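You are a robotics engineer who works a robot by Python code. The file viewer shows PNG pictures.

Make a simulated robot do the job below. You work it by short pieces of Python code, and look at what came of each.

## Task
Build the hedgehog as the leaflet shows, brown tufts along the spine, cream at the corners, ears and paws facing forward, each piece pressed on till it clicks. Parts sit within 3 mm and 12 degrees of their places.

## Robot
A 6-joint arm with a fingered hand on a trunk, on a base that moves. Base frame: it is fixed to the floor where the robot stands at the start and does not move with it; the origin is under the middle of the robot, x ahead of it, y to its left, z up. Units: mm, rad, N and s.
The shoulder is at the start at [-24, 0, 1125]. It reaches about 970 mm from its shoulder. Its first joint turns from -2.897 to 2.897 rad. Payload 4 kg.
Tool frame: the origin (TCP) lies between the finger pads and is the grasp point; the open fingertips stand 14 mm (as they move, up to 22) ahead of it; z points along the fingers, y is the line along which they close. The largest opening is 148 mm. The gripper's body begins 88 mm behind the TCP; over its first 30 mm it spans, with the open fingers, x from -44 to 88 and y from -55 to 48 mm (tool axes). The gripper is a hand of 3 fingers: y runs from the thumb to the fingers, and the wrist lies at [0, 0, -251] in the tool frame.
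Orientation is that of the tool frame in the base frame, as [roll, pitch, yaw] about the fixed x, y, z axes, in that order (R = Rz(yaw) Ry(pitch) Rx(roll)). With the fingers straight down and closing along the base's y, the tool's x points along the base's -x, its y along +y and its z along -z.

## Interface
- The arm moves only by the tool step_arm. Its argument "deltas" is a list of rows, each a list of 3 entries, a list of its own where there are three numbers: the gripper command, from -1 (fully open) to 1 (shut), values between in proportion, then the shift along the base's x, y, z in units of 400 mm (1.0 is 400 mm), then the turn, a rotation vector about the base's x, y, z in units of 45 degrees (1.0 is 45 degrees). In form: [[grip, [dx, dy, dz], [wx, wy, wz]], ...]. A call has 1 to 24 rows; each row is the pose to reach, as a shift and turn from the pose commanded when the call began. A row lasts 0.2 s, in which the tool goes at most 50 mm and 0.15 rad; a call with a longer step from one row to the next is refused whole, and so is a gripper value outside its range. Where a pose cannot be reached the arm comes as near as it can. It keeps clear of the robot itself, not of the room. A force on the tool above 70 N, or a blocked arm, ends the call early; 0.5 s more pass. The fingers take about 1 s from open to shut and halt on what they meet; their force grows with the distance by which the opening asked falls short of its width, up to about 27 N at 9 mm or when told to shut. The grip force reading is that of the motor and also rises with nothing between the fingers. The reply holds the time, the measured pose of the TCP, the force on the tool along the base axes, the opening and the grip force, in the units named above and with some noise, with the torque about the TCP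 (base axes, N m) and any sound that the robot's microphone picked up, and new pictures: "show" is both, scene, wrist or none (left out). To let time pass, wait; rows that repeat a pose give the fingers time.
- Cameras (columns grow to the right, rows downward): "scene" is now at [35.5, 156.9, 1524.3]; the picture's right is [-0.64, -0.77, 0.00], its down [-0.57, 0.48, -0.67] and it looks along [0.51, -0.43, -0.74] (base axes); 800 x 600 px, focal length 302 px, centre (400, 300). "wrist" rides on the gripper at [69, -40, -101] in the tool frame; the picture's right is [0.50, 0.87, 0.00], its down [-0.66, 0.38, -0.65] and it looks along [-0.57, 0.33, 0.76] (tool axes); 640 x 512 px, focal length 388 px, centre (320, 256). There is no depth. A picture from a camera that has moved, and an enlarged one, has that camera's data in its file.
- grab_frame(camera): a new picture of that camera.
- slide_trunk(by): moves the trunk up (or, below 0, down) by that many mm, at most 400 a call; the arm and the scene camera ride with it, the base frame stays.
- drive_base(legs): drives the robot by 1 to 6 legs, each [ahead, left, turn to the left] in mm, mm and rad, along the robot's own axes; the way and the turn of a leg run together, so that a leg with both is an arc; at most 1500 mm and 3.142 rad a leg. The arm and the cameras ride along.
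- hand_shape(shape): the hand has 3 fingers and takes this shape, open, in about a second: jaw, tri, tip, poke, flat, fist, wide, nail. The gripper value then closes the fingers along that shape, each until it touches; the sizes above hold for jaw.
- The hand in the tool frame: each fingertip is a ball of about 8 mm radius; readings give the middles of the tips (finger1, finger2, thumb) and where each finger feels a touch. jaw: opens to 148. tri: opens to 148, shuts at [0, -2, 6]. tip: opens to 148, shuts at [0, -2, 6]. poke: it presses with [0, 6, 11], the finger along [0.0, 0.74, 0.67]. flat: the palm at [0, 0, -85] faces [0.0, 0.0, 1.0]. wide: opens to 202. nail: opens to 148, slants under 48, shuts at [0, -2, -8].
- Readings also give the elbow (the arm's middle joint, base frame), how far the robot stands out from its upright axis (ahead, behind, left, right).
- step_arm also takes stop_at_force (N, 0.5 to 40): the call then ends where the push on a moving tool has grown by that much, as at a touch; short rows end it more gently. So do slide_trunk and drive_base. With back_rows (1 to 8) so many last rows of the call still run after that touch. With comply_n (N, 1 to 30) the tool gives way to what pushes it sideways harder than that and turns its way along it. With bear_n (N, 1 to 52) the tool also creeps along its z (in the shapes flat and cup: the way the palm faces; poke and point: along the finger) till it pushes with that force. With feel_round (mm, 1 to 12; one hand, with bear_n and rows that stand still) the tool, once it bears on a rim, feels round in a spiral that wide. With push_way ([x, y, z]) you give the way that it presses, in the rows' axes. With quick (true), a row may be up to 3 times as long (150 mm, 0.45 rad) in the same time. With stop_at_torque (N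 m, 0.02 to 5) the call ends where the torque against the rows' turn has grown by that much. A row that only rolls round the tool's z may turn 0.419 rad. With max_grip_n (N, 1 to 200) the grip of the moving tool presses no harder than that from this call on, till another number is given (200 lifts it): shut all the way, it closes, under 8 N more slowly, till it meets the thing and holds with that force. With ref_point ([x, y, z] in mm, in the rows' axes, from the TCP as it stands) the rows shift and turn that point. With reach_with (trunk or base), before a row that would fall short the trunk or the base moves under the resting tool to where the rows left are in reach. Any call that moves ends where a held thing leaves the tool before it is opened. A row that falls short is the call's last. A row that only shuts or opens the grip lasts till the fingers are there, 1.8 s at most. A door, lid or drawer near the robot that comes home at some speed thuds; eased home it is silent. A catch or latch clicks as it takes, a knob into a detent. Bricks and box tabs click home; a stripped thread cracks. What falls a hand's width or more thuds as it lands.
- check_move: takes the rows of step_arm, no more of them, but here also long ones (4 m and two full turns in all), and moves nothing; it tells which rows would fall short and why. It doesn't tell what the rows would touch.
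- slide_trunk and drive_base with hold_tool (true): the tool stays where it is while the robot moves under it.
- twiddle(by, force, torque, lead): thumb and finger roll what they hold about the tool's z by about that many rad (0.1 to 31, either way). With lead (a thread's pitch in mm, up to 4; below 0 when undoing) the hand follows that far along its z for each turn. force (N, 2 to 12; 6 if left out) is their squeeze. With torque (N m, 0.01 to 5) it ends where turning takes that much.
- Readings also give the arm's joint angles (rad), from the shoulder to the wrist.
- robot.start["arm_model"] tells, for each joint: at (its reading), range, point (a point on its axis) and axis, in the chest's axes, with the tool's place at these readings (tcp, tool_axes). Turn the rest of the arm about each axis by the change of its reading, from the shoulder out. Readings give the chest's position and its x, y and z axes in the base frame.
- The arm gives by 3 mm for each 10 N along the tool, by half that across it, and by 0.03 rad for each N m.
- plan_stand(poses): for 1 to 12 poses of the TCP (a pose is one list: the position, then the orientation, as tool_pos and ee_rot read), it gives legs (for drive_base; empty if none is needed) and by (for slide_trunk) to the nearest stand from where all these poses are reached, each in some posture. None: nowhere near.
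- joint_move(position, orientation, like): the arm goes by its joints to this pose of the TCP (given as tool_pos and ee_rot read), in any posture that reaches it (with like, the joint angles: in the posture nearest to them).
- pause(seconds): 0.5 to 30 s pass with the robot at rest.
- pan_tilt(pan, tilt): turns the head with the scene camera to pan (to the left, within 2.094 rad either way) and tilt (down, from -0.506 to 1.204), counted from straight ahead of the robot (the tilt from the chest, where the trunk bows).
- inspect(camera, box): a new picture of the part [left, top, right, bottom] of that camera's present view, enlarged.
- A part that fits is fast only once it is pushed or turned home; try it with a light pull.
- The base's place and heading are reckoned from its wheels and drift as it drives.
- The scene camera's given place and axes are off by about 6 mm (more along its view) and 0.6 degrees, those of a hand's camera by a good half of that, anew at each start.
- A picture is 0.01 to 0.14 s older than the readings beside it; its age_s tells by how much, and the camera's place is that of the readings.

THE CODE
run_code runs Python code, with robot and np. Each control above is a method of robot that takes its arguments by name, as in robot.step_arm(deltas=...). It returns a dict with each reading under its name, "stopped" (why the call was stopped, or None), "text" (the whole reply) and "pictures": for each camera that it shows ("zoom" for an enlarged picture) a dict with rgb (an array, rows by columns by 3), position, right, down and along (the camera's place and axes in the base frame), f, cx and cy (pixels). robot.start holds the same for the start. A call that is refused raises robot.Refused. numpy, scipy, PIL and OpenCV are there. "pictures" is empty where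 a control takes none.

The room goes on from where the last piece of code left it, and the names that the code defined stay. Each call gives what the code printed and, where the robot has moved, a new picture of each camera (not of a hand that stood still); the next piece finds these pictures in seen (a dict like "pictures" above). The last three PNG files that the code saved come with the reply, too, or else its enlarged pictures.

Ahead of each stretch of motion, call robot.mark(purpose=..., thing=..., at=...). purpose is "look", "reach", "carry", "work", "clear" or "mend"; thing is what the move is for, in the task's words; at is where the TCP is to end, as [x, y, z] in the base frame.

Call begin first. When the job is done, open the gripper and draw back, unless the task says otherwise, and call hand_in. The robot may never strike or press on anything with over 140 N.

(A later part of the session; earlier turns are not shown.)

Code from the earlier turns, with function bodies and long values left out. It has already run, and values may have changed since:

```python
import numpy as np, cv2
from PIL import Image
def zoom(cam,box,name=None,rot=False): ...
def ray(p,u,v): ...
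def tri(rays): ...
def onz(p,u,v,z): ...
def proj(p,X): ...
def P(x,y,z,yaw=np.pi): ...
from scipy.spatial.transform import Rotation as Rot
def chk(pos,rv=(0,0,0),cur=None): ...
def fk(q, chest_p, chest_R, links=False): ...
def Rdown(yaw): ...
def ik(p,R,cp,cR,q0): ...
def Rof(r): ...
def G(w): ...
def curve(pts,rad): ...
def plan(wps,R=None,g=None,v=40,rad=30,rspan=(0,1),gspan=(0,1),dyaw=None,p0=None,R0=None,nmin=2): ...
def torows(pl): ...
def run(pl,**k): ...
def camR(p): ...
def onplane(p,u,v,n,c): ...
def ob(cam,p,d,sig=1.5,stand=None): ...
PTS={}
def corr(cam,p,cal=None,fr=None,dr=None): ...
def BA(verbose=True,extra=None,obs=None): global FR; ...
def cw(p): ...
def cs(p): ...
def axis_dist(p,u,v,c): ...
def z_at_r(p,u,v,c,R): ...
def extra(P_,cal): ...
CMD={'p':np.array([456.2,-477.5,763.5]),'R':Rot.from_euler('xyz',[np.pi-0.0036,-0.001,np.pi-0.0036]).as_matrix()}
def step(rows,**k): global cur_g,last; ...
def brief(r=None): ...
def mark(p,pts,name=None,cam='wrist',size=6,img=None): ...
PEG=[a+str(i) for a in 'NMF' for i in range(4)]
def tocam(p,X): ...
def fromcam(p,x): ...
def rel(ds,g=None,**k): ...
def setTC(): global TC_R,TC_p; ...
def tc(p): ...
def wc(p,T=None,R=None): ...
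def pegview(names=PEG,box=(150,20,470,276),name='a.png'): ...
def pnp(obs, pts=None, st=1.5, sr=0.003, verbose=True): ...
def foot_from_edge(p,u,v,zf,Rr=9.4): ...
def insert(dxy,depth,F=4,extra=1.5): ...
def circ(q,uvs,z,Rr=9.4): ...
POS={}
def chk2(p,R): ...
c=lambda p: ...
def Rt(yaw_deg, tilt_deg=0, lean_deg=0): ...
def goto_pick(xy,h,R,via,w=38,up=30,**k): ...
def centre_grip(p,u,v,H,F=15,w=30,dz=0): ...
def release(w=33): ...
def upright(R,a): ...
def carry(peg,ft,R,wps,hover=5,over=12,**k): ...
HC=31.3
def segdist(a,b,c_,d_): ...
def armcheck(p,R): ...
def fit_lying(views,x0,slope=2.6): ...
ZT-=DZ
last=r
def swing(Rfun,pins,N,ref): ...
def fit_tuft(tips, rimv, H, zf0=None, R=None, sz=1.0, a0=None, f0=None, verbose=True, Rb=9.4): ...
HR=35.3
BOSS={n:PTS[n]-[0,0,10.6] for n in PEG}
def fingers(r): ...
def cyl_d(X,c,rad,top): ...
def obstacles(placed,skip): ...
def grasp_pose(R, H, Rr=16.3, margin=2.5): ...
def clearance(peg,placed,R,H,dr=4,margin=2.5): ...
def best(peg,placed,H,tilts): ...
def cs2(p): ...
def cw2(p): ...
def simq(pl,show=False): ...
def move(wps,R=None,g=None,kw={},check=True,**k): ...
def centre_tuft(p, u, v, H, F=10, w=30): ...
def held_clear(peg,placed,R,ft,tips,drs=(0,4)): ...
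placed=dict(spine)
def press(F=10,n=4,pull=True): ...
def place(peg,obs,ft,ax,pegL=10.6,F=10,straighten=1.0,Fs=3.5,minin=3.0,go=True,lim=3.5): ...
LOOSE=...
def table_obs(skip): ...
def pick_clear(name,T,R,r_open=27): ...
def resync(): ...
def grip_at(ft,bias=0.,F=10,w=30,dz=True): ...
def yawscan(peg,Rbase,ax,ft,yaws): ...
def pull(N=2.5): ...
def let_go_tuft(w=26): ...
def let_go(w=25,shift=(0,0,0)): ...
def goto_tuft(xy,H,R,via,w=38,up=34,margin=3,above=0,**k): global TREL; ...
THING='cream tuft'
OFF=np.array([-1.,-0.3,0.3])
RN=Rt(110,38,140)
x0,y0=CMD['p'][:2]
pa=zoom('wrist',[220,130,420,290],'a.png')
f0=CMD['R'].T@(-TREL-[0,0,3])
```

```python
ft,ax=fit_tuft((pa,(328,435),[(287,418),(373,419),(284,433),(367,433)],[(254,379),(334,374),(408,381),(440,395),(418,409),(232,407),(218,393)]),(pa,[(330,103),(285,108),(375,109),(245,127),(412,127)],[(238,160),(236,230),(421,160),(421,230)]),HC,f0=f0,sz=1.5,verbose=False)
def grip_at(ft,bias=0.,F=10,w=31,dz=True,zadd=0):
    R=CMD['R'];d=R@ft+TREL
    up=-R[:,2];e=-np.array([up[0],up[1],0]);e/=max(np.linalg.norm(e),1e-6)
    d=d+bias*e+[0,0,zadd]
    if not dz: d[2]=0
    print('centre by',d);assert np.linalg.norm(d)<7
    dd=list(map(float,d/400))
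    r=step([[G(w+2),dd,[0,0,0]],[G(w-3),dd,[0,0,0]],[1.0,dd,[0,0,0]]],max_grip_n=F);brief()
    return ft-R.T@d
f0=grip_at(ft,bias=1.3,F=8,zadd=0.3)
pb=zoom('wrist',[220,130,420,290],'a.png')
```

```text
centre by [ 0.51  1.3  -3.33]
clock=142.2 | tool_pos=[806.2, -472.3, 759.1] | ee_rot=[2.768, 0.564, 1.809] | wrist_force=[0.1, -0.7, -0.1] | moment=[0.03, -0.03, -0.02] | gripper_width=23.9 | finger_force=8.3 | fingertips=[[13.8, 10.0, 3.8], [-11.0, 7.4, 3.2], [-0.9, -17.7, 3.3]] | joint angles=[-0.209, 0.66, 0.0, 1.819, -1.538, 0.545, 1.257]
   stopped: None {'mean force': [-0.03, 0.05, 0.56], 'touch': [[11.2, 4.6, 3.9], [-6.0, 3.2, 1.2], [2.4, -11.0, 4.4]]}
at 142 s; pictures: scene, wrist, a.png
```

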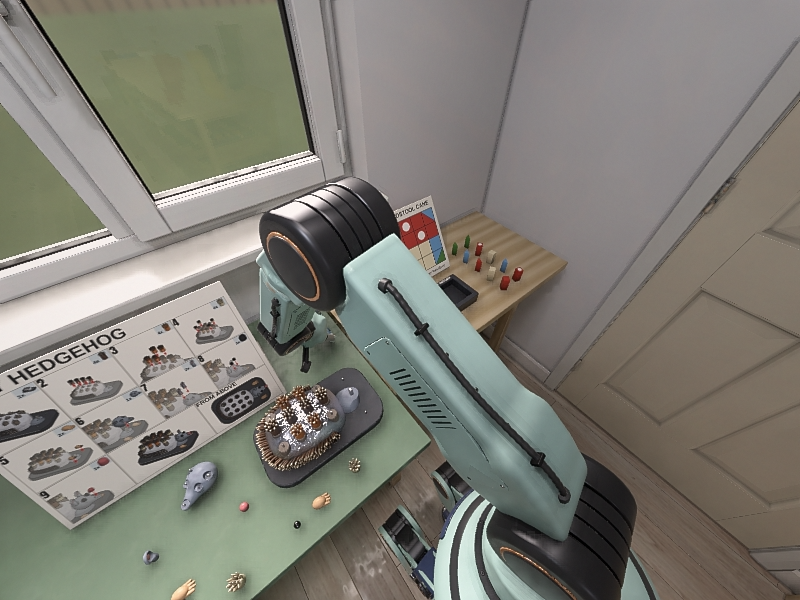

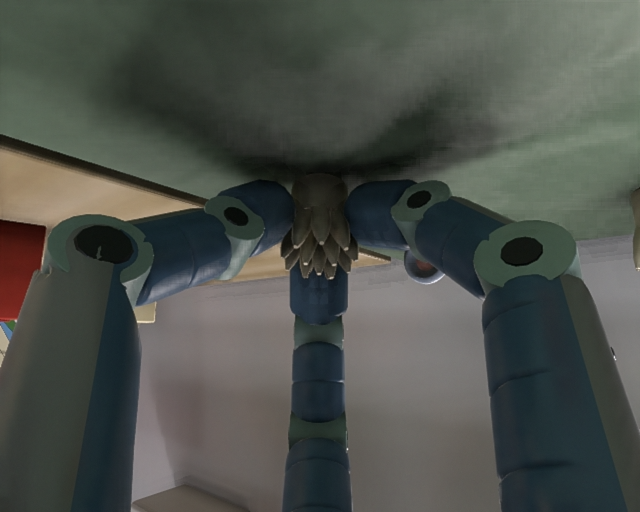

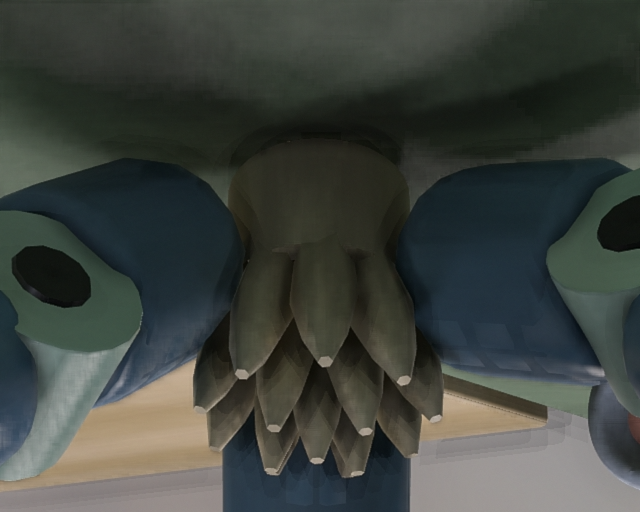

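```python
ft,ax=fit_tuft((pb,(317,461),[(274,428),(365,431),(272,471),(358,473)],[(241,374),(325,361),(404,381),(436,418),(414,454),(215,449),(200,410)]),(pb,[(320,140),(280,146),(362,146),(240,172),(398,172)],[(228,200),(409,198)]),HC,f0=f0,sz=2)
yawscan('N0',CMD['R'],ax,ft,(-14,-11,-8,-5,-2))
def touches():
    for t,f in zip(last['touch'],last['fingertips']):
        if t is None: print('no touch');continue
        v=np.array(t)-ft;h=v@ax;rad=v-h*ax;n=np.array(f)-t;n/=np.linalg.norm(n);print('h',round(h,1),'r',round(np.linalg.norm(rad),1),'ang',round(np.degrees(np.arctan2(rad[1],rad[0]))),'normal up',round(np.degrees(np.arcsin(n@ax))))
touches()
```

```text
foot(tool) [ 9.24 -5.01 17.53] expected [12.04 -6.95 17.47] axis tool [-0.28  0.16 -0.95] world [-0.25  0.21  0.94] tilt deg 19.2 rms 0.95
-14 lean 18.8 toward 126 ([(-3.3, 'M1'), (-8.1, 'M1')], array([14.12, 21.21, 14.28]))
-11 lean 18.8 toward 129 ([(-3.7, 'M1'), (-8.8, 'M1')], array([14.12, 21.21, 14.28]))
-8 lean 18.8 toward 132 ([(-3.9, 'M1'), (-9.2, 'M1')], array([14.12, 21.21, 14.28]))
-5 lean 18.8 toward 135 ([(-3.9, 'M1'), (-9.1, 'M1')], array([14.12, 21.21, 14.28]))
-2 lean 18.8 toward 138 ([(-3.5, 'M1'), (-8.6, 'M1')], array([14.12, 21.21, 14.28]))
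h 13.9 r 9.4 ang 52 normal up 2
h 21.0 r 11.1 ang 153 normal up 1
h 13.4 r 8.7 ang -111 normal up 7
at 142 s; pictures: none, as the robot has not moved
```

```python
robot.mark(purpose='mend',thing=THING,at=[float(x) for x in CMD['p']+[0,0,4]])
Rc=CMD['R'].copy();footw=CMD['p']+Rc@ft;print('foot',footw-OFF)
RU=upright(Rc,ax);dRv=Rot.from_matrix(RU@Rc.T).as_rotvec()
foot1=np.r_[footw[:2],ZT+OFF[2]+0.2-0.7]
pl=[]
for u in (0.15,0.45,0.8,1.0):
    Ri=Rot.from_rotvec(dRv*u);fz=footw+(foot1-footw)*u**2
    pl.append((1.0,fz-Ri.as_matrix()@Rc@ft-CMD['p'],Ri))
r=run(pl);brief()
r=rel([[0,0,0]],g=G(33));brief()
RN=Rt(105,28,135);TREL,r_,hs=grasp_pose(RN,HC,margin=-2);print(hs)
robot.mark(purpose='reach',thing=THING,at=[float(x) for x in foot1+TREL])
r=move([np.r_[foot1[:2],ZT+OFF[2]]+TREL],RN,G(35),nmin=3,check=False);brief();resync()
pa=zoom('wrist',[220,130,420,290],'a.png')
```

```text
foot [ 808.57 -473.88  736.97]
clock=143.5 | tool_pos=[810.9, -476.5, 756.3] | ee_rot=[2.975, 0.285, 1.901] | wrist_force=[0.3, -0.8, 1.0] | moment=[0.04, -0.01, 0.01] | gripper_width=21.2 | finger_force=5.7 | fingertips=[[15.4, 7.8, 5.6], [-12.0, 6.6, 3.2], [-0.4, -17.0, 4.5]] | joint angles=[-0.098, 0.668, 0.0, 1.62, -0.555, 0.494, 0.215]
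   stopped: None {'touch': [[10.6, 4.7, 4.8], [-6.2, 2.9, 2.0], [1.8, -12.0, 6.3]]}
clock=144.8 | tool_pos=[810.8, -476.5, 755.8] | ee_rot=[2.975, 0.285, 1.901] | wrist_force=[-0.1, -0.2, -1.0] | moment=[0.02, 0.01, -0.02] | gripper_width=32.4 | finger_force=0.1 | fingertips=[[21.2, 12.8, 5.6], [-19.5, 11.9, 6.7], [0.0, -24.5, 5.7]] | joint angles=[-0.098, 0.668, 0.0, 1.621, -0.559, 0.494, 0.218]
   stopped: None {'mean force': [-0.23, -0.21, 0.42]}
[16.76 28.9  16.76]
clock=145.8 | tool_pos=[806.9, -472.1, 760.8] | ee_rot=[2.881, 0.424, 1.777] | wrist_force=[-0.1, 0.4, 0.5] | moment=[-0.03, 0.04, 0.01] | gripper_width=35.8 | finger_force=0.1 | fingertips=[[21.7, 12.1, 5.6], [-22.0, 13.2, 6.2], [0.8, -25.3, 6.4]] | joint angles=[-0.171, 0.654, 0.0, 1.703, -1.005, 0.515, 0.777]
err [ 0.33  1.09 -0.54] [-5.05 -1.75  0.22]
at 146 s; pictures: scene, wrist, a.png
```

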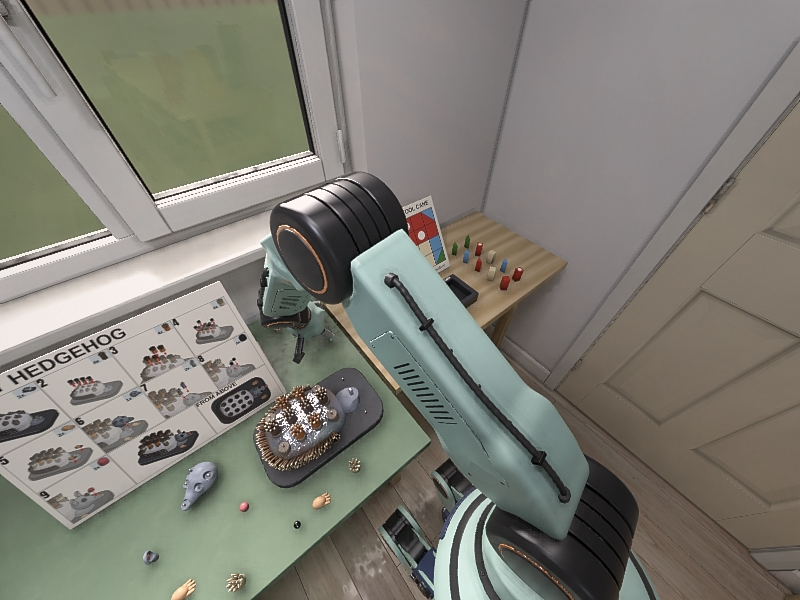

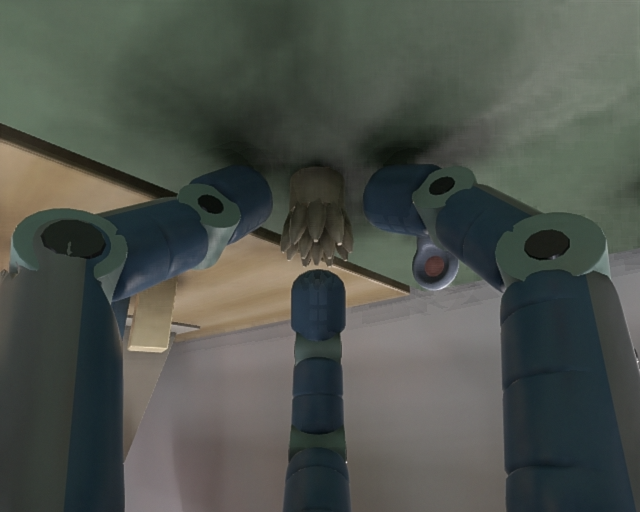

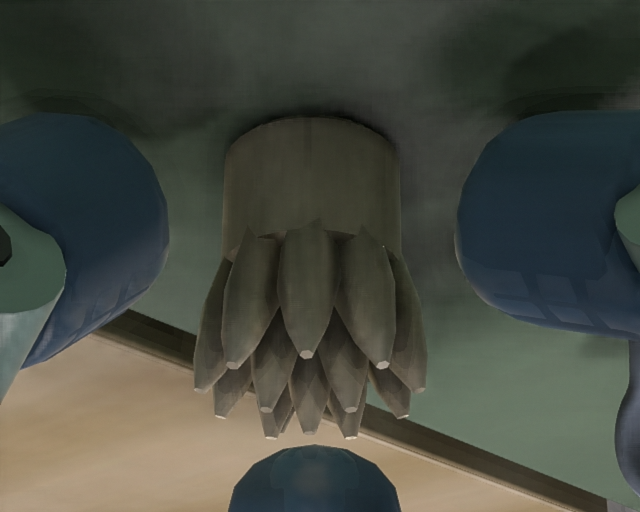

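```python
f0=CMD['R'].T@(-TREL)
ft,ax=fit_tuft((pa,(310,432),[(265,410),(351,409),(271,436),(351,437)],[(233,365),(305,354),(382,365),(419,390),(403,416),(219,415),(200,390)]),(pa,[(312,116),(272,121),(355,122),(235,144),(390,146)],[(225,175),(224,235),(400,175),(400,235)]),HC,f0=f0,sz=1.5)
f0=grip_at(ft,bias=1.5,F=8,zadd=-0.3)
pb=zoom('wrist',[220,130,420,290],'a.png')
```

```text
foot(tool) [ 9.39 -5.92 24.15] expected [ 9.28 -5.36 23.16] axis tool [-0.42  0.24 -0.87] world [ 0.01 -0.02  1.  ] tilt deg 1.1 rms 1.03
centre by [ 0.85 -1.46 -1.35]
clock=147.7 | tool_pos=[806.6, -473.2, 760.5] | ee_rot=[2.883, 0.419, 1.777] | wrist_force=[-0.7, 0.7, 0.7] | moment=[-0.01, -0.01, -0.02] | gripper_width=17.9 | finger_force=8.0 | fingertips=[[13.2, 9.1, 5.4], [-11.4, 7.6, 5.7], [-0.2, -16.0, 5.3]] | joint angles=[-0.166, 0.656, 0.0, 1.702, -1.002, 0.51, 0.771]
   stopped: None {'mean force': [-0.14, 0.08, 0.33], 'touch': [[9.7, 6.3, 6.1], [-7.3, 4.7, 3.0], [-0.6, -10.0, 6.4]]}
at 148 s; pictures: scene, wrist, a.png
```

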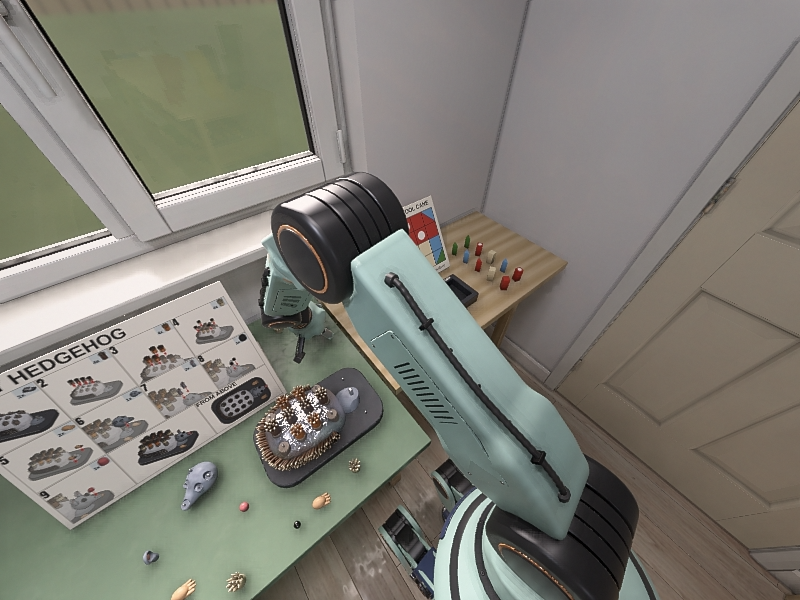

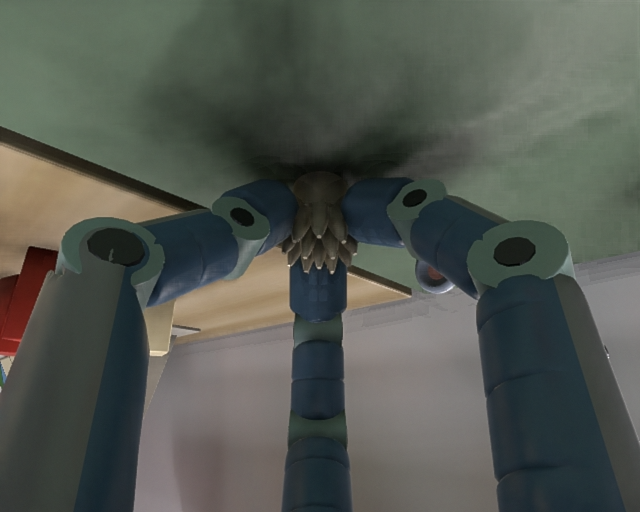

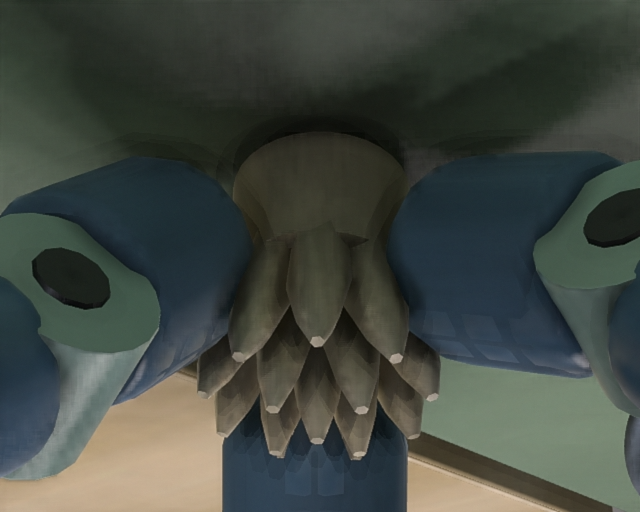

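```python
ft,ax=fit_tuft((pb,(317,440),[(273,409),(361,410),(276,455),(358,456)],[(238,356),(317,341),(396,358),(433,397),(414,436),(223,434),(203,394)]),(pb,[(320,131),(280,137),(362,137),(243,163),(396,163)],[(233,195),(406,187)]),HC,f0=f0,sz=2)
touches()
def depthscan(peg,R,ft,tips,ups=(0,2,4,6,8)):
    ob_=obstacles(placed,peg);rr=np.linalg.norm(np.array(tips)[:,:2],axis=1);out=[]
    for up in ups:
        T=BOSS[peg]-R@ft+[0,0,up]
        X=np.array([fingers(rr[i])[i] for i in range(3)])@R.T+T
        out.append((up,)+min((round(float(cyl_d(X,c_,rad,top).min())-9,1),n) for n,c_,rad,top in ob_))
    return out
for dy in (-14,-8,-2,4,10):
    R=upright(Rot.from_rotvec([0,0,np.radians(dy)]).as_matrix()@CMD['R'],ax);print(dy,round(np.degrees(np.arccos(-R[2,2])),1),depthscan('N0',R,ft,last['fingertips']))
```

```text
foot(tool) [ 8.4  -4.4  20.83] expected [10.31 -5.95 22.2 ] axis tool [-0.26  0.14 -0.95] world [-0.13  0.12  0.98] tilt deg 10.5 rms 1.04
h 15.3 r 10.0 ang 58 normal up 2
h 22.5 r 11.9 ang 149 normal up -11
h 15.3 r 9.3 ang -122 normal up 1
-14 17.5 [(0, -1.3, 'N1'), (2, -1.2, 'N1'), (4, -0.9, 'N1'), (6, -0.8, 'N1'), (8, -0.4, 'N1')]
-8 17.5 [(0, -2.4, 'M1'), (2, -2.2, 'M1'), (4, -1.5, 'M1'), (6, -0.3, 'M1'), (8, 0.7, 'M1')]
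-2 17.5 [(0, -2.8, 'M1'), (2, -2.6, 'M1'), (4, -1.8, 'M1'), (6, -0.6, 'M1'), (8, 0.4, 'M1')]
4 17.5 [(0, -2.3, 'M1'), (2, -2.1, 'M1'), (4, -1.4, 'M1'), (6, -0.3, 'M1'), (8, 0.8, 'M1')]
10 17.5 [(0, -1.9, 'M0'), (2, -1.9, 'M0'), (4, -1.7, 'M0'), (6, -1.5, 'M0'), (8, -1.2, 'M0')]
at 148 s; pictures: none, as the robot has not moved
```

```python
def leanout(R,deg):
    up=-R[:,2];a=np.arctan2(up[1],up[0]);return Rot.from_rotvec(np.array([-np.sin(a),np.cos(a),0])*np.radians(deg)).as_matrix()@R
RP=leanout(upright(Rot.from_rotvec([0,0,np.radians(-7)]).as_matrix()@CMD['R'],ax),1.5)
print(depthscan('N0',leanout(RP,1.5),ft,last['fingertips']))
x0,y0=CMD['p'][:2]
OFF=np.array([-2.,1.0,0.3])
r=carry('N0',ft,RP,[[x0-10,y0+8,905]],over=50,hover=6,rad=[90,25],rspan=(0.08,0.7),v=48,kw=dict(max_grip_n=3.5));resync()
LM=[n for n in PEG if n not in placed]+[n+'t' for n in placed]+['N0b','PN']
pn=pegview(names=LM,box=(130,60,370,252));pm=pegview(names=LM,box=(320,100,560,292),name='b.png');pc=zoom('wrist',[220,130,420,290],'c.png')
```

```text
[(0, -0.3, 'M1'), (2, 0.2, 'M1'), (4, 1.0, 'M1'), (6, 2.2, 'M1'), (8, 2.7, 'N1')]
rows 14 max err 0.0 min|q6| 0.52 q4 max 2.12 q7 0.47 1.14 max step 0.12 end [-0.76  0.26  0.    2.12 -0.68  0.79  1.14]
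clock=150.9 | tool_pos=[555.9, -268.7, 859.9] | ee_rot=[2.973, 0.295, 1.691] | wrist_force=[0.8, -0.5, 0.4] | moment=[0.02, -0.04, -0.02] | gripper_width=17.0 | finger_force=2.7 | fingertips=[[15.0, 7.5, 5.8], [-13.4, 8.0, 5.8], [-0.2, -16.0, 5.3]] | joint angles=[-0.766, 0.262, 0.0, 2.122, -0.686, 0.789, 1.154]
   stopped: None {'touch': [[10.6, 4.4, 7.8], [-7.2, 6.0, 3.0], [1.6, -10.0, 7.1]]}
err [0.21 0.37 1.77] [-4.97 -4.61  4.24]
at 151 s; pictures: scene, wrist, a.png, b.png, c.png
```

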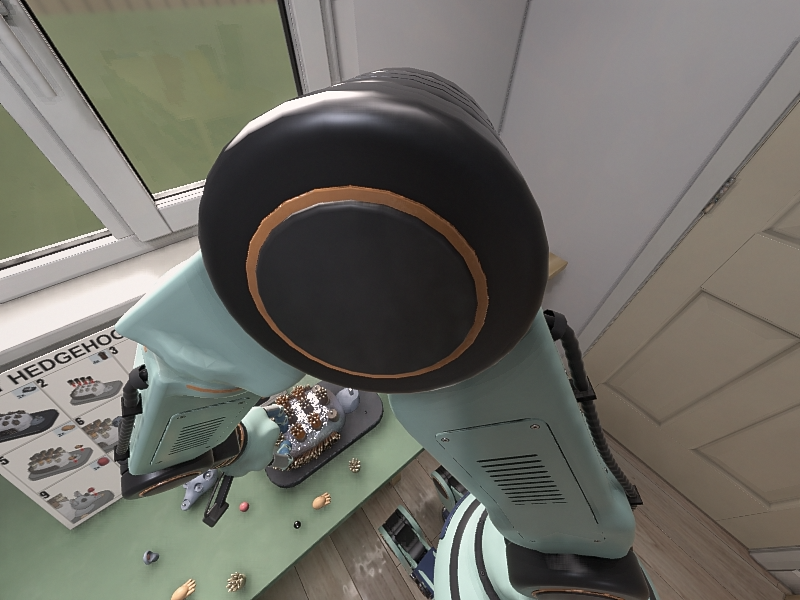

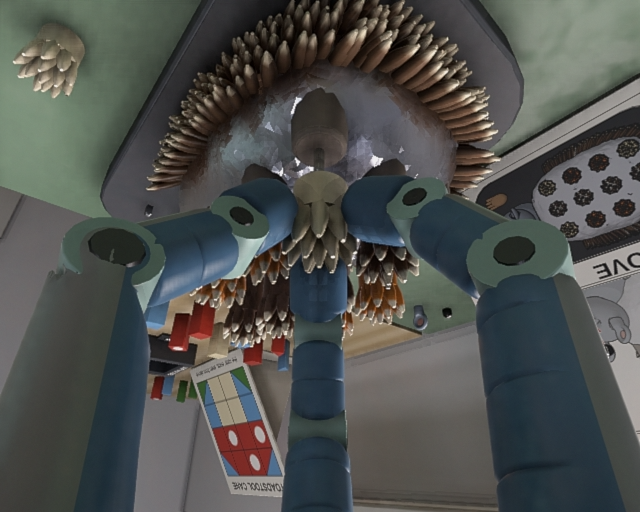

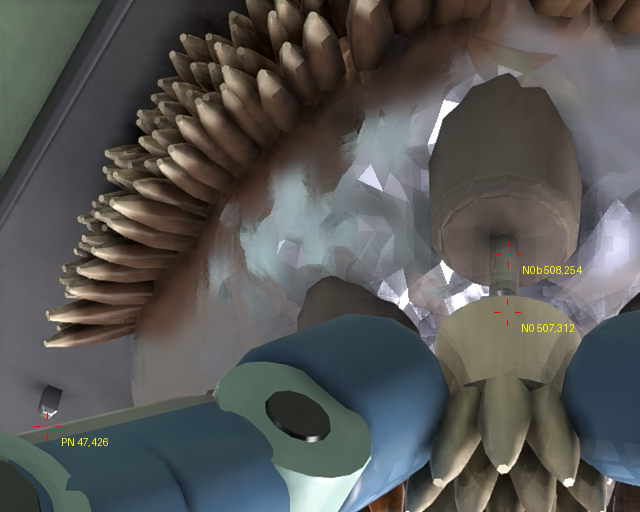

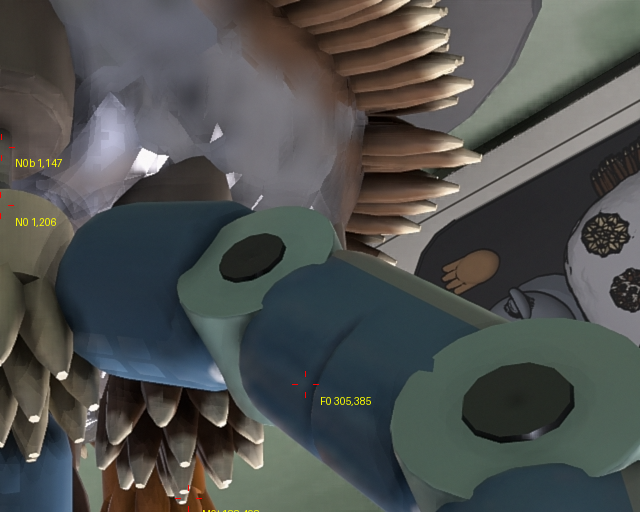

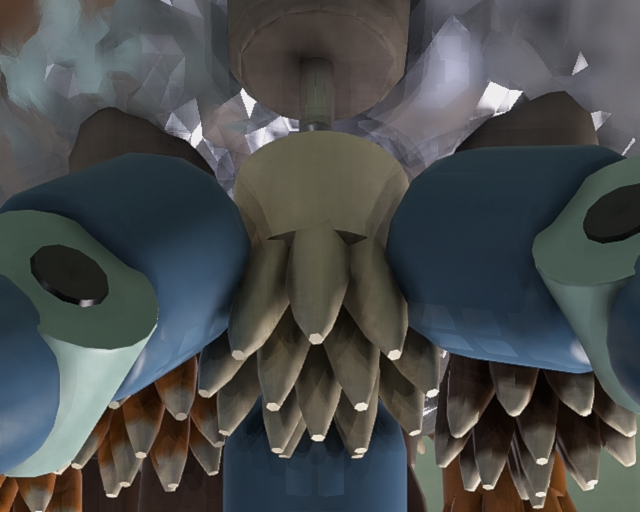

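```python
Image.fromarray(pn['rgb']).save('a.png');Image.fromarray(pm['rgb']).save('b.png');Image.fromarray(pc['rgb']).save('c.png')
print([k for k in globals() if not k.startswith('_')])
```

```text
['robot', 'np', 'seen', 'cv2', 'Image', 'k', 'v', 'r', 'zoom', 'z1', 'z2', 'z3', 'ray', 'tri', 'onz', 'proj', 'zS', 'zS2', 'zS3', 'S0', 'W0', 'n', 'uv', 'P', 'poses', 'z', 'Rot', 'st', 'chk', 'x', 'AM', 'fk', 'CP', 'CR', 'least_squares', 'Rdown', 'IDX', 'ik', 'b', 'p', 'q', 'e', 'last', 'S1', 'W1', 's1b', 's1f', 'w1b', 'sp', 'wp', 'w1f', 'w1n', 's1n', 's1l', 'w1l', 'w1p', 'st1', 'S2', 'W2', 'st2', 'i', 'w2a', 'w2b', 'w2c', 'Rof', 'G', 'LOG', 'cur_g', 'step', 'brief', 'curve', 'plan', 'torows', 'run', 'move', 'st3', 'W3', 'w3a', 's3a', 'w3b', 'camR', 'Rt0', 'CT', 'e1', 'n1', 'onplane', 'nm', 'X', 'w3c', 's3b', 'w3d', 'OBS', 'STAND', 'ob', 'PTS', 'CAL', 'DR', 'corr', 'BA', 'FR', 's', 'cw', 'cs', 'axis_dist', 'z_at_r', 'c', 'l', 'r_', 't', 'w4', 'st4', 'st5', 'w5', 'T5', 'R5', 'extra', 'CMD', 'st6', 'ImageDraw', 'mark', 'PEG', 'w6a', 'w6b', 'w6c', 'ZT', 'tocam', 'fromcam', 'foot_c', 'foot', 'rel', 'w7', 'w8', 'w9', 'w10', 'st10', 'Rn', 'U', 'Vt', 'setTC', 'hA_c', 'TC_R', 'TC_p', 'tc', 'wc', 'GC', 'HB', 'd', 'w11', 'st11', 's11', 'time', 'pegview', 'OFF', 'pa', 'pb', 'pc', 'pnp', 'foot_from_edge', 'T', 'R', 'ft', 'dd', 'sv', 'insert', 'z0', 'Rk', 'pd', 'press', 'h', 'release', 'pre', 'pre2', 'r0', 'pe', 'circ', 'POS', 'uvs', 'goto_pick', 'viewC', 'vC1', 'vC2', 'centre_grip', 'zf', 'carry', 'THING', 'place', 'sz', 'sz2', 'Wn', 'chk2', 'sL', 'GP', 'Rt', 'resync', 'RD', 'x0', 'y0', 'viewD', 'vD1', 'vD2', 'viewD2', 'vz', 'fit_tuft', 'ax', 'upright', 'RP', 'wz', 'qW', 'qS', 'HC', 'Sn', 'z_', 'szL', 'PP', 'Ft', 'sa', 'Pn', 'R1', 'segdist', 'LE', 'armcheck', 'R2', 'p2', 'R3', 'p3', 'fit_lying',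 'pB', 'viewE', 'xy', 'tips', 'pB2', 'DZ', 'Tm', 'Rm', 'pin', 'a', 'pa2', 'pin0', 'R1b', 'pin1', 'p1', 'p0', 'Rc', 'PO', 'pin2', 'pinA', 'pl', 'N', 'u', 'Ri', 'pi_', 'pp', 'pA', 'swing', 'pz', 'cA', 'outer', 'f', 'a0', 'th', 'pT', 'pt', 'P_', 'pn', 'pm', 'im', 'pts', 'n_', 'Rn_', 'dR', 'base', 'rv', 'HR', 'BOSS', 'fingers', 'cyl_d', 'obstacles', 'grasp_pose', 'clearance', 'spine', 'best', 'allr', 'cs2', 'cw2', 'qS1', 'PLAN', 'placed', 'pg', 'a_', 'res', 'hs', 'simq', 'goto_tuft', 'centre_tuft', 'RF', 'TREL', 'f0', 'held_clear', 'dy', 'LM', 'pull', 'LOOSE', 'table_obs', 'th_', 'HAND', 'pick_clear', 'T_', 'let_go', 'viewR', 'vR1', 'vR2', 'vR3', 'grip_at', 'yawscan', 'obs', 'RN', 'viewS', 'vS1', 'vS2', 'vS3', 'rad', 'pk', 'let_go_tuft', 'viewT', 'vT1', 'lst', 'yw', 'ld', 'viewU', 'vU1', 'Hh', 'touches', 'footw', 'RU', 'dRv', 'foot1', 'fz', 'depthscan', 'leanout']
at 151 s; pictures: a.png, b.png, c.png
```

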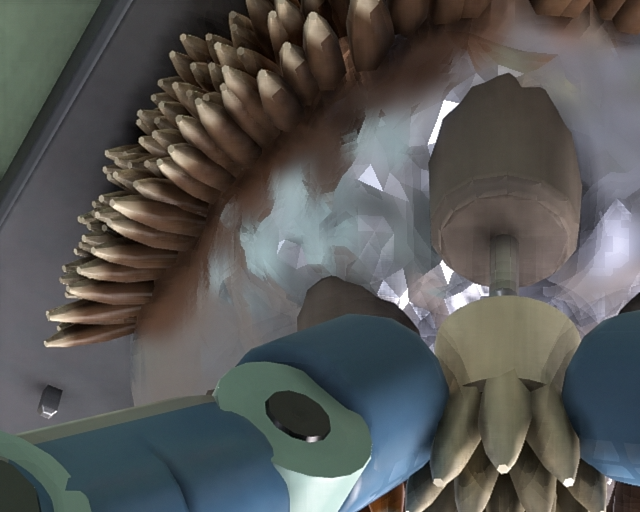

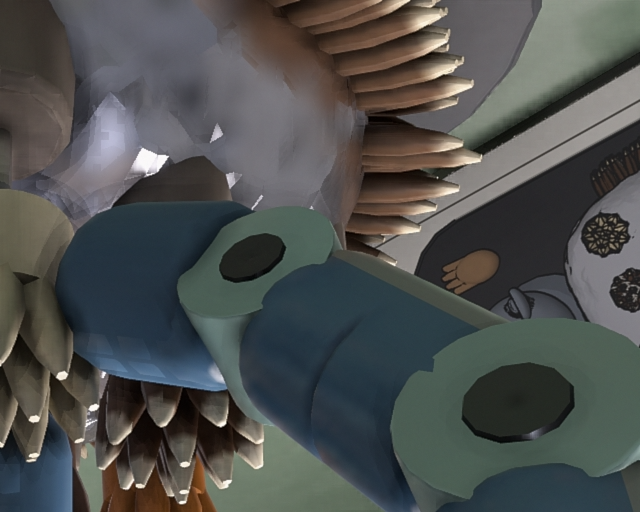

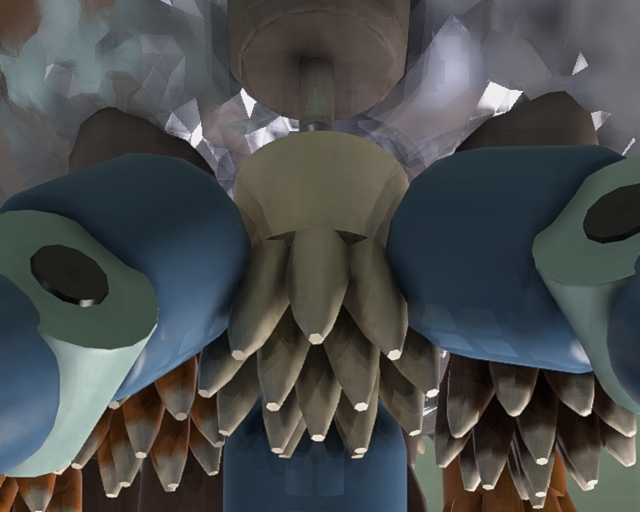

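```python
ft2,ax2=fit_tuft((pc,(317,437),[(273,406),(361,406),(277,452),(358,454)],[(238,355),(315,339),(394,355),(432,394),(414,432),(224,432),(204,392)]),(pc,[(320,130),(280,136),(362,136),(243,162),(396,162)],[]),HC,a0=ax,f0=ft,sz=1.0)
for p_ in (pn,pm,pc):
    q=wc(p_,CMD['p']-OFF,CMD['R'])
    print({n:proj(q,PTS[n]).round(0) for n in ['N0','N0b','PN','M0t','N1t','M1t','N2t']})
obs=[(pn,{'N0b':(505,242),'PN':(48,413)}),(pm,{'M0t':(183,497)}),(pc,{'N0b':(317,66)})]
place('N0',obs,ft2,ax2,go=False)
obs=[(pn,{'N0b':(505,242),'PN':(48,413)}),(pc,{'N0b':(317,66)})]
place('N0',obs,ft2,ax2,go=False)
```

```text
foot(tool) [ 8.28 -4.26 21.35] expected [ 8.4  -4.4  20.83] axis tool [-0.26  0.14 -0.95] world [-0.02  0.02  1.  ] tilt deg 1.7 rms 1.19
{'N0': array([507., 312.]), 'N0b': array([508., 254.]), 'PN': array([ 47., 426.]), 'M0t': array([695., 605.]), 'N1t': array([347., 596.]), 'M1t': array([530., 692.]), 'N2t': array([229., 667.])}
{'N0': array([  1., 206.]), 'N0b': array([  1., 147.]), 'PN': array([-459.,  319.]), 'M0t': array([188., 498.]), 'N1t': array([-160.,  489.]), 'M1t': array([ 23., 586.]), 'N2t': array([-278.,  561.])}
{'N0': array([321., 151.]), 'N0b': array([322.,  81.]), 'PN': array([-231.,  287.]), 'M0t': array([546., 502.]), 'N1t': array([128., 491.]), 'M1t': array([348., 607.]), 'N2t': array([-13., 577.])}
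pnp dT [ 2.3  -1.31 -0.5 ] dR [-13.57   7.17  -2.04] res px [-0.51  0.42 -1.2   0.94  0.77 -1.87  0.35  0.87]
to peg [-2.39  1.85 -5.06] OFF now [-4.3   2.31  0.8 ]
pnp dT [0.47 0.55 2.27] dR [-7.24  0.44  1.7 ] res px [-0.4  -0.34 -0.21  1.02  0.47 -0.04]
to peg [-0.71 -0.15 -7.83] OFF now [-2.47  0.45 -1.97]
at 151 s; pictures: none, as the robot has not moved
```

```python
pa=pegview(['M0t','M1t','N1t','N2t'],(330,230,440,318),'a.png')
pb=pegview(['M0t','M1t','N1t','N2t'],(200,230,310,318),'b.png')
pc2=pegview(['N0','N0b'],(265,110,375,198),'c.png')
```

```text
at 151 s; pictures: a.png, b.png, c.png
```

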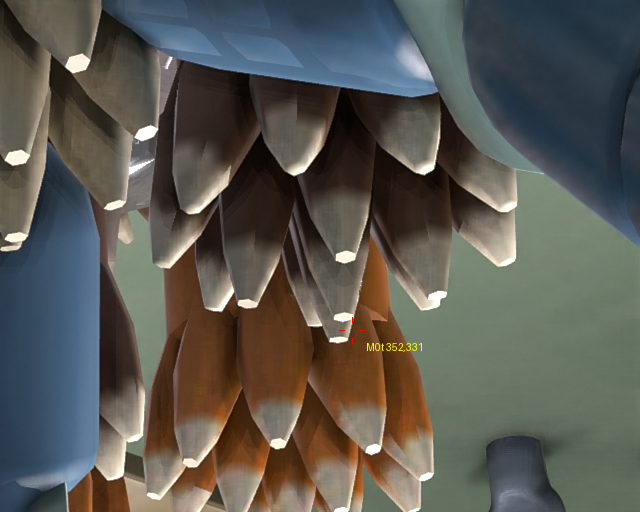

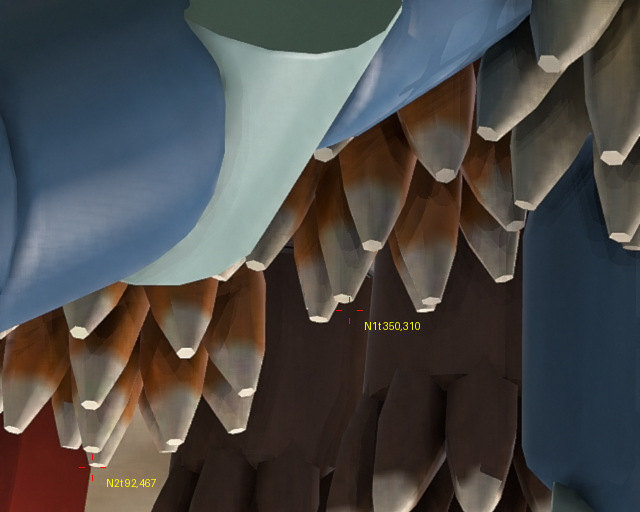

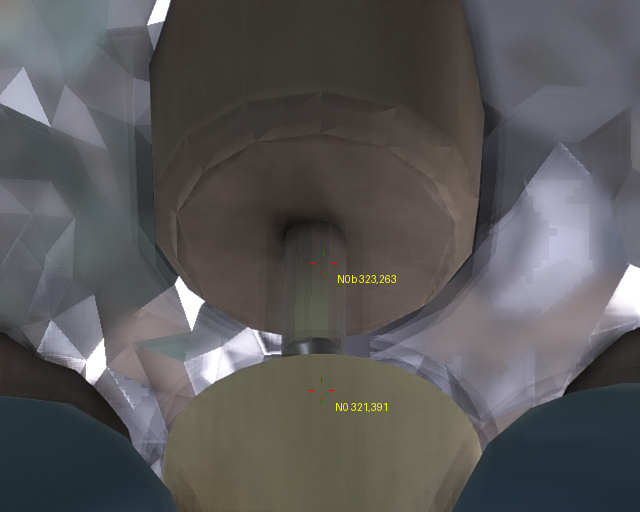

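```python
obs=[(pn,{'PN':(48,413)}),(pa,{'M0t':(343,317)}),(pb,{'N1t':(344,299),'N2t':(92,449)}),(pc2,{'N0b':(316,240)})]
place('N0',obs,ft2,ax2,go=False)
T,R=pnp(obs,st=2.,sr=0.005,verbose=False);print(R@ax2,last['tool_pos'],last['wrist_force'])
print(depthscan('N0',R,ft2,last['fingertips']))
```

```text
pnp dT [ 0.92 -0.26  0.3 ] dR [-15.    -8.52  -6.13] res px [ 0.5   1.6   3.56 -0.71 -1.23 -3.35 -2.19 -0.08 -0.66  3.69]
to peg [-1.38  0.83 -5.84] OFF now [-2.92  1.26  0.  ]
[-0.03  0.04  1.  ] [555.9, -268.7, 859.9] [0.8, -0.5, 0.4]
[(0, -1.6, 'M1'), (2, -0.8, 'M1'), (4, 0.3, 'M1'), (6, 1.3, 'M1'), (8, 2.3, 'M1')]
at 151 s; pictures: none, as the robot has not moved
```

```python
ft,ax=ft2,ax2
h=place('N0',obs,ft,ax,straighten=0,F=8);print(h)
pc=zoom('wrist',(220,130,420,290),'a.png')
```

```text
pnp dT [ 0.92 -0.26  0.3 ] dR [-15.    -8.52  -6.13] res px [ 0.5   1.6   3.56 -0.71 -1.23 -3.35 -2.19 -0.08 -0.66  3.69]
to peg [-1.38  0.83 -5.84] OFF now [-2.92  1.26  0.  ]
clock=153.3 | tool_pos=[555.1, -267.7, 843.2] | ee_rot=[2.973, 0.293, 1.691] | wrist_force=[0.4, -0.9, 0.7] | moment=[0.0, 0.0, -0.03] | gripper_width=17.0 | finger_force=3.4 | fingertips=[[14.9, 9.8, 5.5], [-14.2, 8.1, 6.1], [-0.2, -16.0, 5.3]] | joint angles=[-0.764, 0.295, 0.0, 2.133, -0.716, 0.754, 1.192]
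   stopped: stopped in row 8: the force on the tool changed by as much as was asked; the commanded pose now lies on the row's line, as far along as the tool got {'touch': [[10.1, 5.1, 6.9], [-8.9, 5.8, 3.5], [1.2, -9.5, 7.5]], 'heard': 'snap', 'stopped in row 8': "the force on the tool changed by as much as was asked; the commanded pose now lies on the row's line, as far along as the tool got"}
went 16.7 of 16.4
pull [0.01, -0.42, -2.61] [0.9, 0.2, -2.0] [555.5, -267.4, 843.1] None 17.0 None
snap
at 154 s; pictures: scene, wrist, a.png
```

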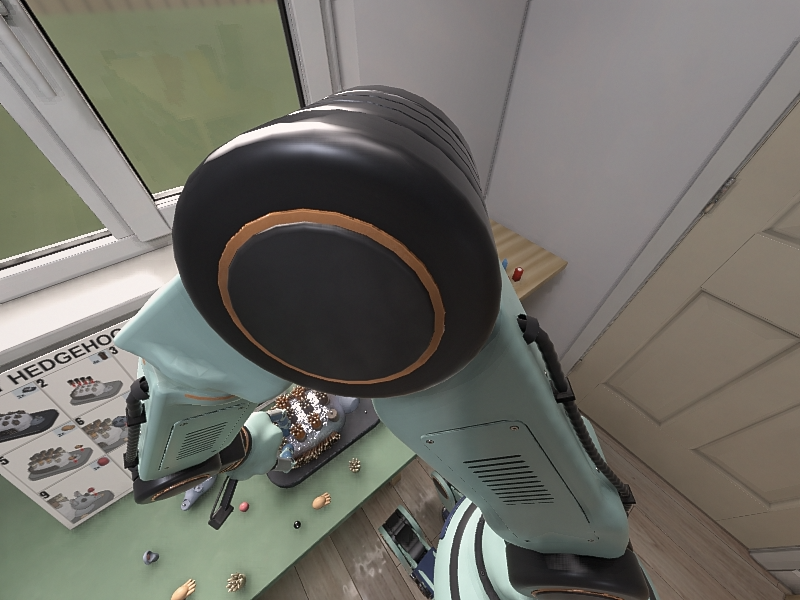

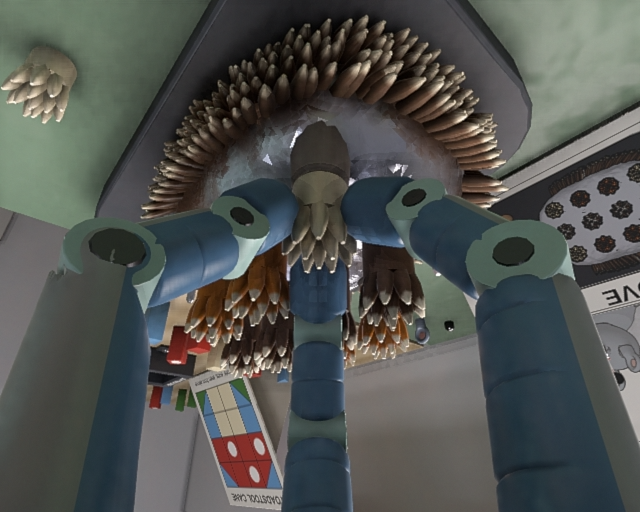

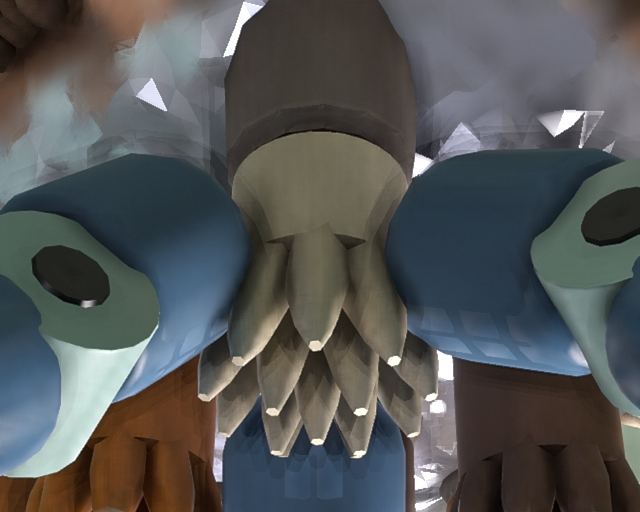

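```python
placed['N0']=HC;LOOSE.pop('cB');PTS['N0t']=BOSS['N0']+[0,0,HC]
let_go(25,(-1.3,1.7,2.0))
print(POS)
RF=Rt(132,28,42)
TREL,r_,hs=grasp_pose(RF,HC,margin=-2);T_=np.array([443.8,-111.3,ZT])+TREL
print(TREL,r_,hs,pick_clear('cD',T_,RF));chk2(T_,RF);print(armcheck(T_,RF))
Tp=BOSS['F0']+[0,0,24];chk2(Tp,Rt(132,19,42));print(armcheck(Tp,Rt(132,19,42)))
```

```text
clock=155.6 | tool_pos=[553.2, -266.8, 846.0] | ee_rot=[2.973, 0.293, 1.691] | wrist_force=[0.7, -0.2, 0.5] | moment=[-0.01, 0.0, 0.0] | gripper_width=24.3 | finger_force=0.0 | fingertips=[[17.0, 9.7, 5.8], [-17.0, 9.7, 5.4], [-0.9, -19.6, 5.1]] | joint angles=[-0.77, 0.29, 0.0, 2.133, -0.71, 0.761, 1.192]
{'bC': array([ 742.15, -466.06]), 'r1': array([ 752.04, -390.31]), 'bD': array([ 833.51, -367.05]), 'cC': array([ 889.5, -388.3]), 'cB': array([ 806.8, -474.5]), 'r4': array([619.3,   8.9]), 'r3': array([ 526.3, -106.6]), 'r2': array([ 481.5, -165. ]), 'cD': array([ 443.8, -111.3]), 'nose': array([ 539.56, -156.62]), 'eye1': array([ 451.53, -220.05]), 'ear1': array([568.6 , -11.07]), 'paw2': array([489.41, -32.37]), 'paw1': array([ 454.94, -267.58]), 'head': array([ 633.04, -121.77]), 'cA': array([ 459.5, -356. ]), 'ear2': array([ 868., -466.]), 'eye2': array([ 900., -449.])}
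[ 1.05  0.94 25.48] 17.242232716669285 [16.76 16.76 28.9 ] ([(32.0, 'paw2'), (44.4, 'nose'), (76.0, 'snout')], np.float64(5.1))
q [-0.93  0.77  0.    1.59 -0.05  1.14  0.26] err 0.0 wrist [532.3  -31.64 982.42] forearm-leaflet 390 hand-leaflet 334
None
q [-0.51  0.54  0.    1.61 -0.18  1.16 -0.11] err 0.0 wrist [ 685.52 -216.99 1079.28] forearm-leaflet 197 hand-leaflet 126
None
at 156 s; pictures: scene, wrist
```

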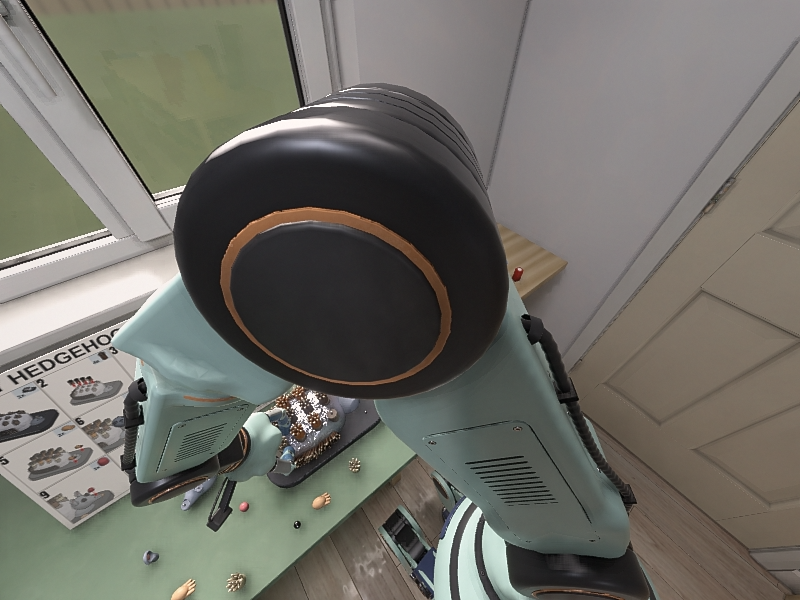

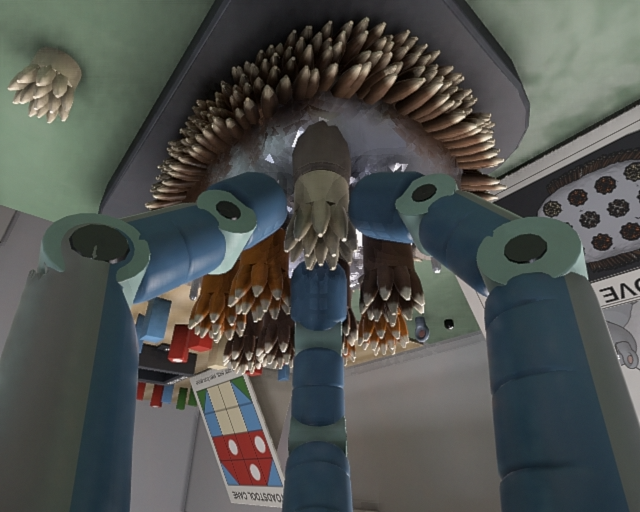

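```python
THING='cream tuft'
RF=Rt(132,28,42)
p0=CMD['p'].copy()
r=goto_tuft(POS['cD'],HC,RF,[p0+[-1,1,45],np.array([490,-170,880.])],margin=-2,rad=18,rspan=(0.15,0.85),gspan=(0.2,0.6))
pc=zoom('wrist',(220,130,420,290),'a.png')
```

```text
rows 12 max err 0.0 min|q6| 0.78 q4 max 2.13 q7 0.26 1.16 max step 0.14 end [-0.93  0.77  0.    1.59 -0.05  1.14  0.26]
clock=158.4 | tool_pos=[443.4, -109.1, 760.0] | ee_rot=[-2.656, 0.005, 2.309] | wrist_force=[0.0, 0.6, 0.0] | moment=[0.01, -0.01, 0.0] | gripper_width=37.4 | finger_force=0.1 | fingertips=[[22.5, 12.7, 6.1], [-23.5, 12.7, 6.5], [-0.5, -27.0, 6.5]] | joint angles=[-0.934, 0.778, 0.0, 1.59, -0.054, 1.14, 0.265]
at 158 s; pictures: scene, wrist, a.png
```

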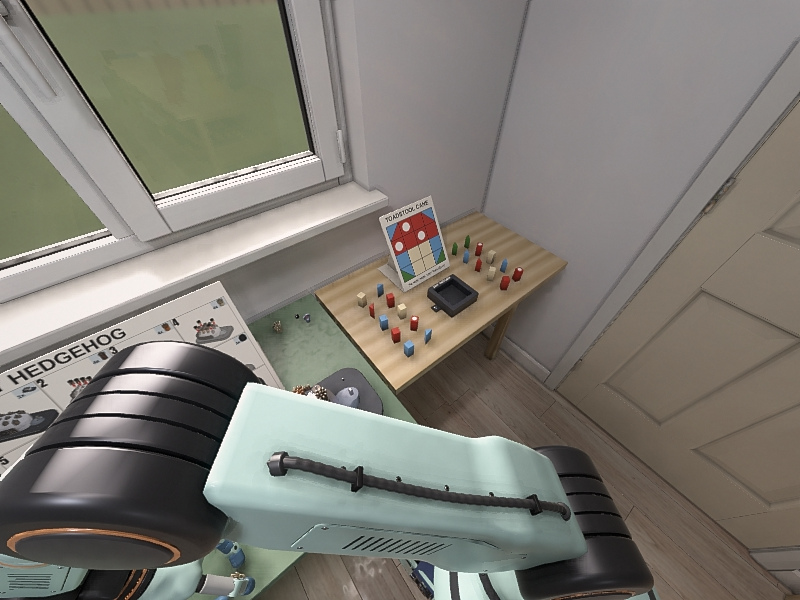

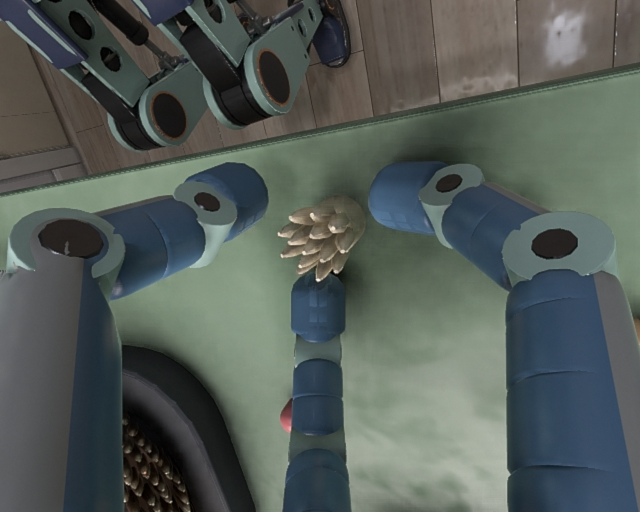

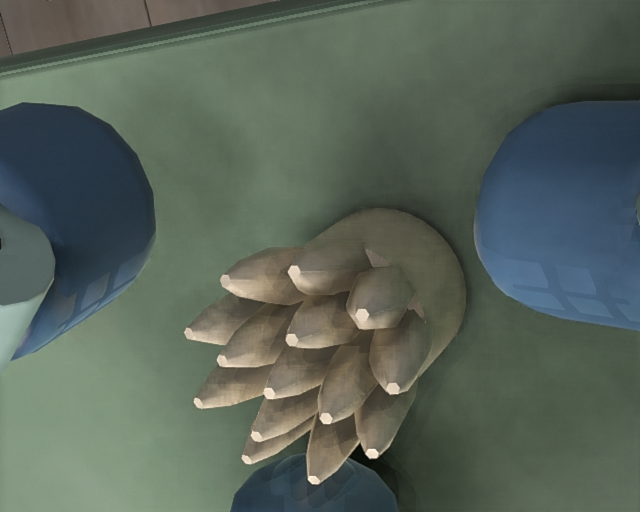

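```python
R=CMD['R'];f0=-R.T@TREL
ft,ax=fit_tuft((pc,(269,393),[(291,340),(222,360),(256,436),(326,417)],[(362,315),(294,272),(225,281),(188,333),(198,403),(246,459),(314,480),(373,453),(392,388)]),(pc,[(380,208),(420,218),(450,246),(466,295),(455,338)],[]),HC,f0=f0,sz=1.5)
print(R@ft+TREL)
```

```text
foot(tool) [ 0.96  9.06 21.62] expected [-0.   10.72 23.16] axis tool [-0.   -0.47 -0.88] world [-0. -0.  1.] tilt deg 0.2 rms 0.87
[-1.19  0.22  2.14]
at 158 s; pictures: none, as the robot has not moved
```

```python
ft=grip_at(ft,bias=1.5,F=8)
r=rel([[0,0,3],[0,0,9]],max_grip_n=3.5);brief()
pc=zoom('wrist',(220,130,420,290),'a.png')
```

```text
centre by [-2.3  -0.78  2.14]
clock=160.5 | tool_pos=[441.6, -111.3, 762.8] | ee_rot=[-2.657, 0.005, 2.309] | wrist_force=[-0.9, 0.9, 0.3] | moment=[0.03, 0.04, -0.01] | gripper_width=20.0 | finger_force=7.6 | fingertips=[[14.5, 7.8, 5.1], [-14.0, 8.1, 5.2], [-0.3, -14.8, 5.7]] | joint angles=[-0.935, 0.77, 0.0, 1.6, -0.052, 1.136, 0.267]
   stopped: None {'mean force': [0.1, 0.02, 0.07], 'touch': [[10.1, 5.3, 6.2], [-8.5, 5.0, 5.6], [-0.1, -10.7, 2.3]]}
clock=161.4 | tool_pos=[442.2, -109.9, 770.6] | ee_rot=[-2.657, 0.003, 2.309] | wrist_force=[-1.0, 0.6, 0.1] | moment=[0.01, 0.01, 0.0] | gripper_width=19.4 | finger_force=3.6 | fingertips=[[15.0, 9.8, 5.2], [-15.1, 8.2, 5.4], [0.3, -15.7, 4.5]] | joint angles=[-0.939, 0.752, 0.0, 1.604, -0.052, 1.15, 0.269]
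   stopped: None {'touch': [[9.9, 6.3, 5.9], [-8.8, 6.2, 6.2], [0.3, -10.3, 1.8]]}
at 161 s; pictures: scene, wrist, a.png
```

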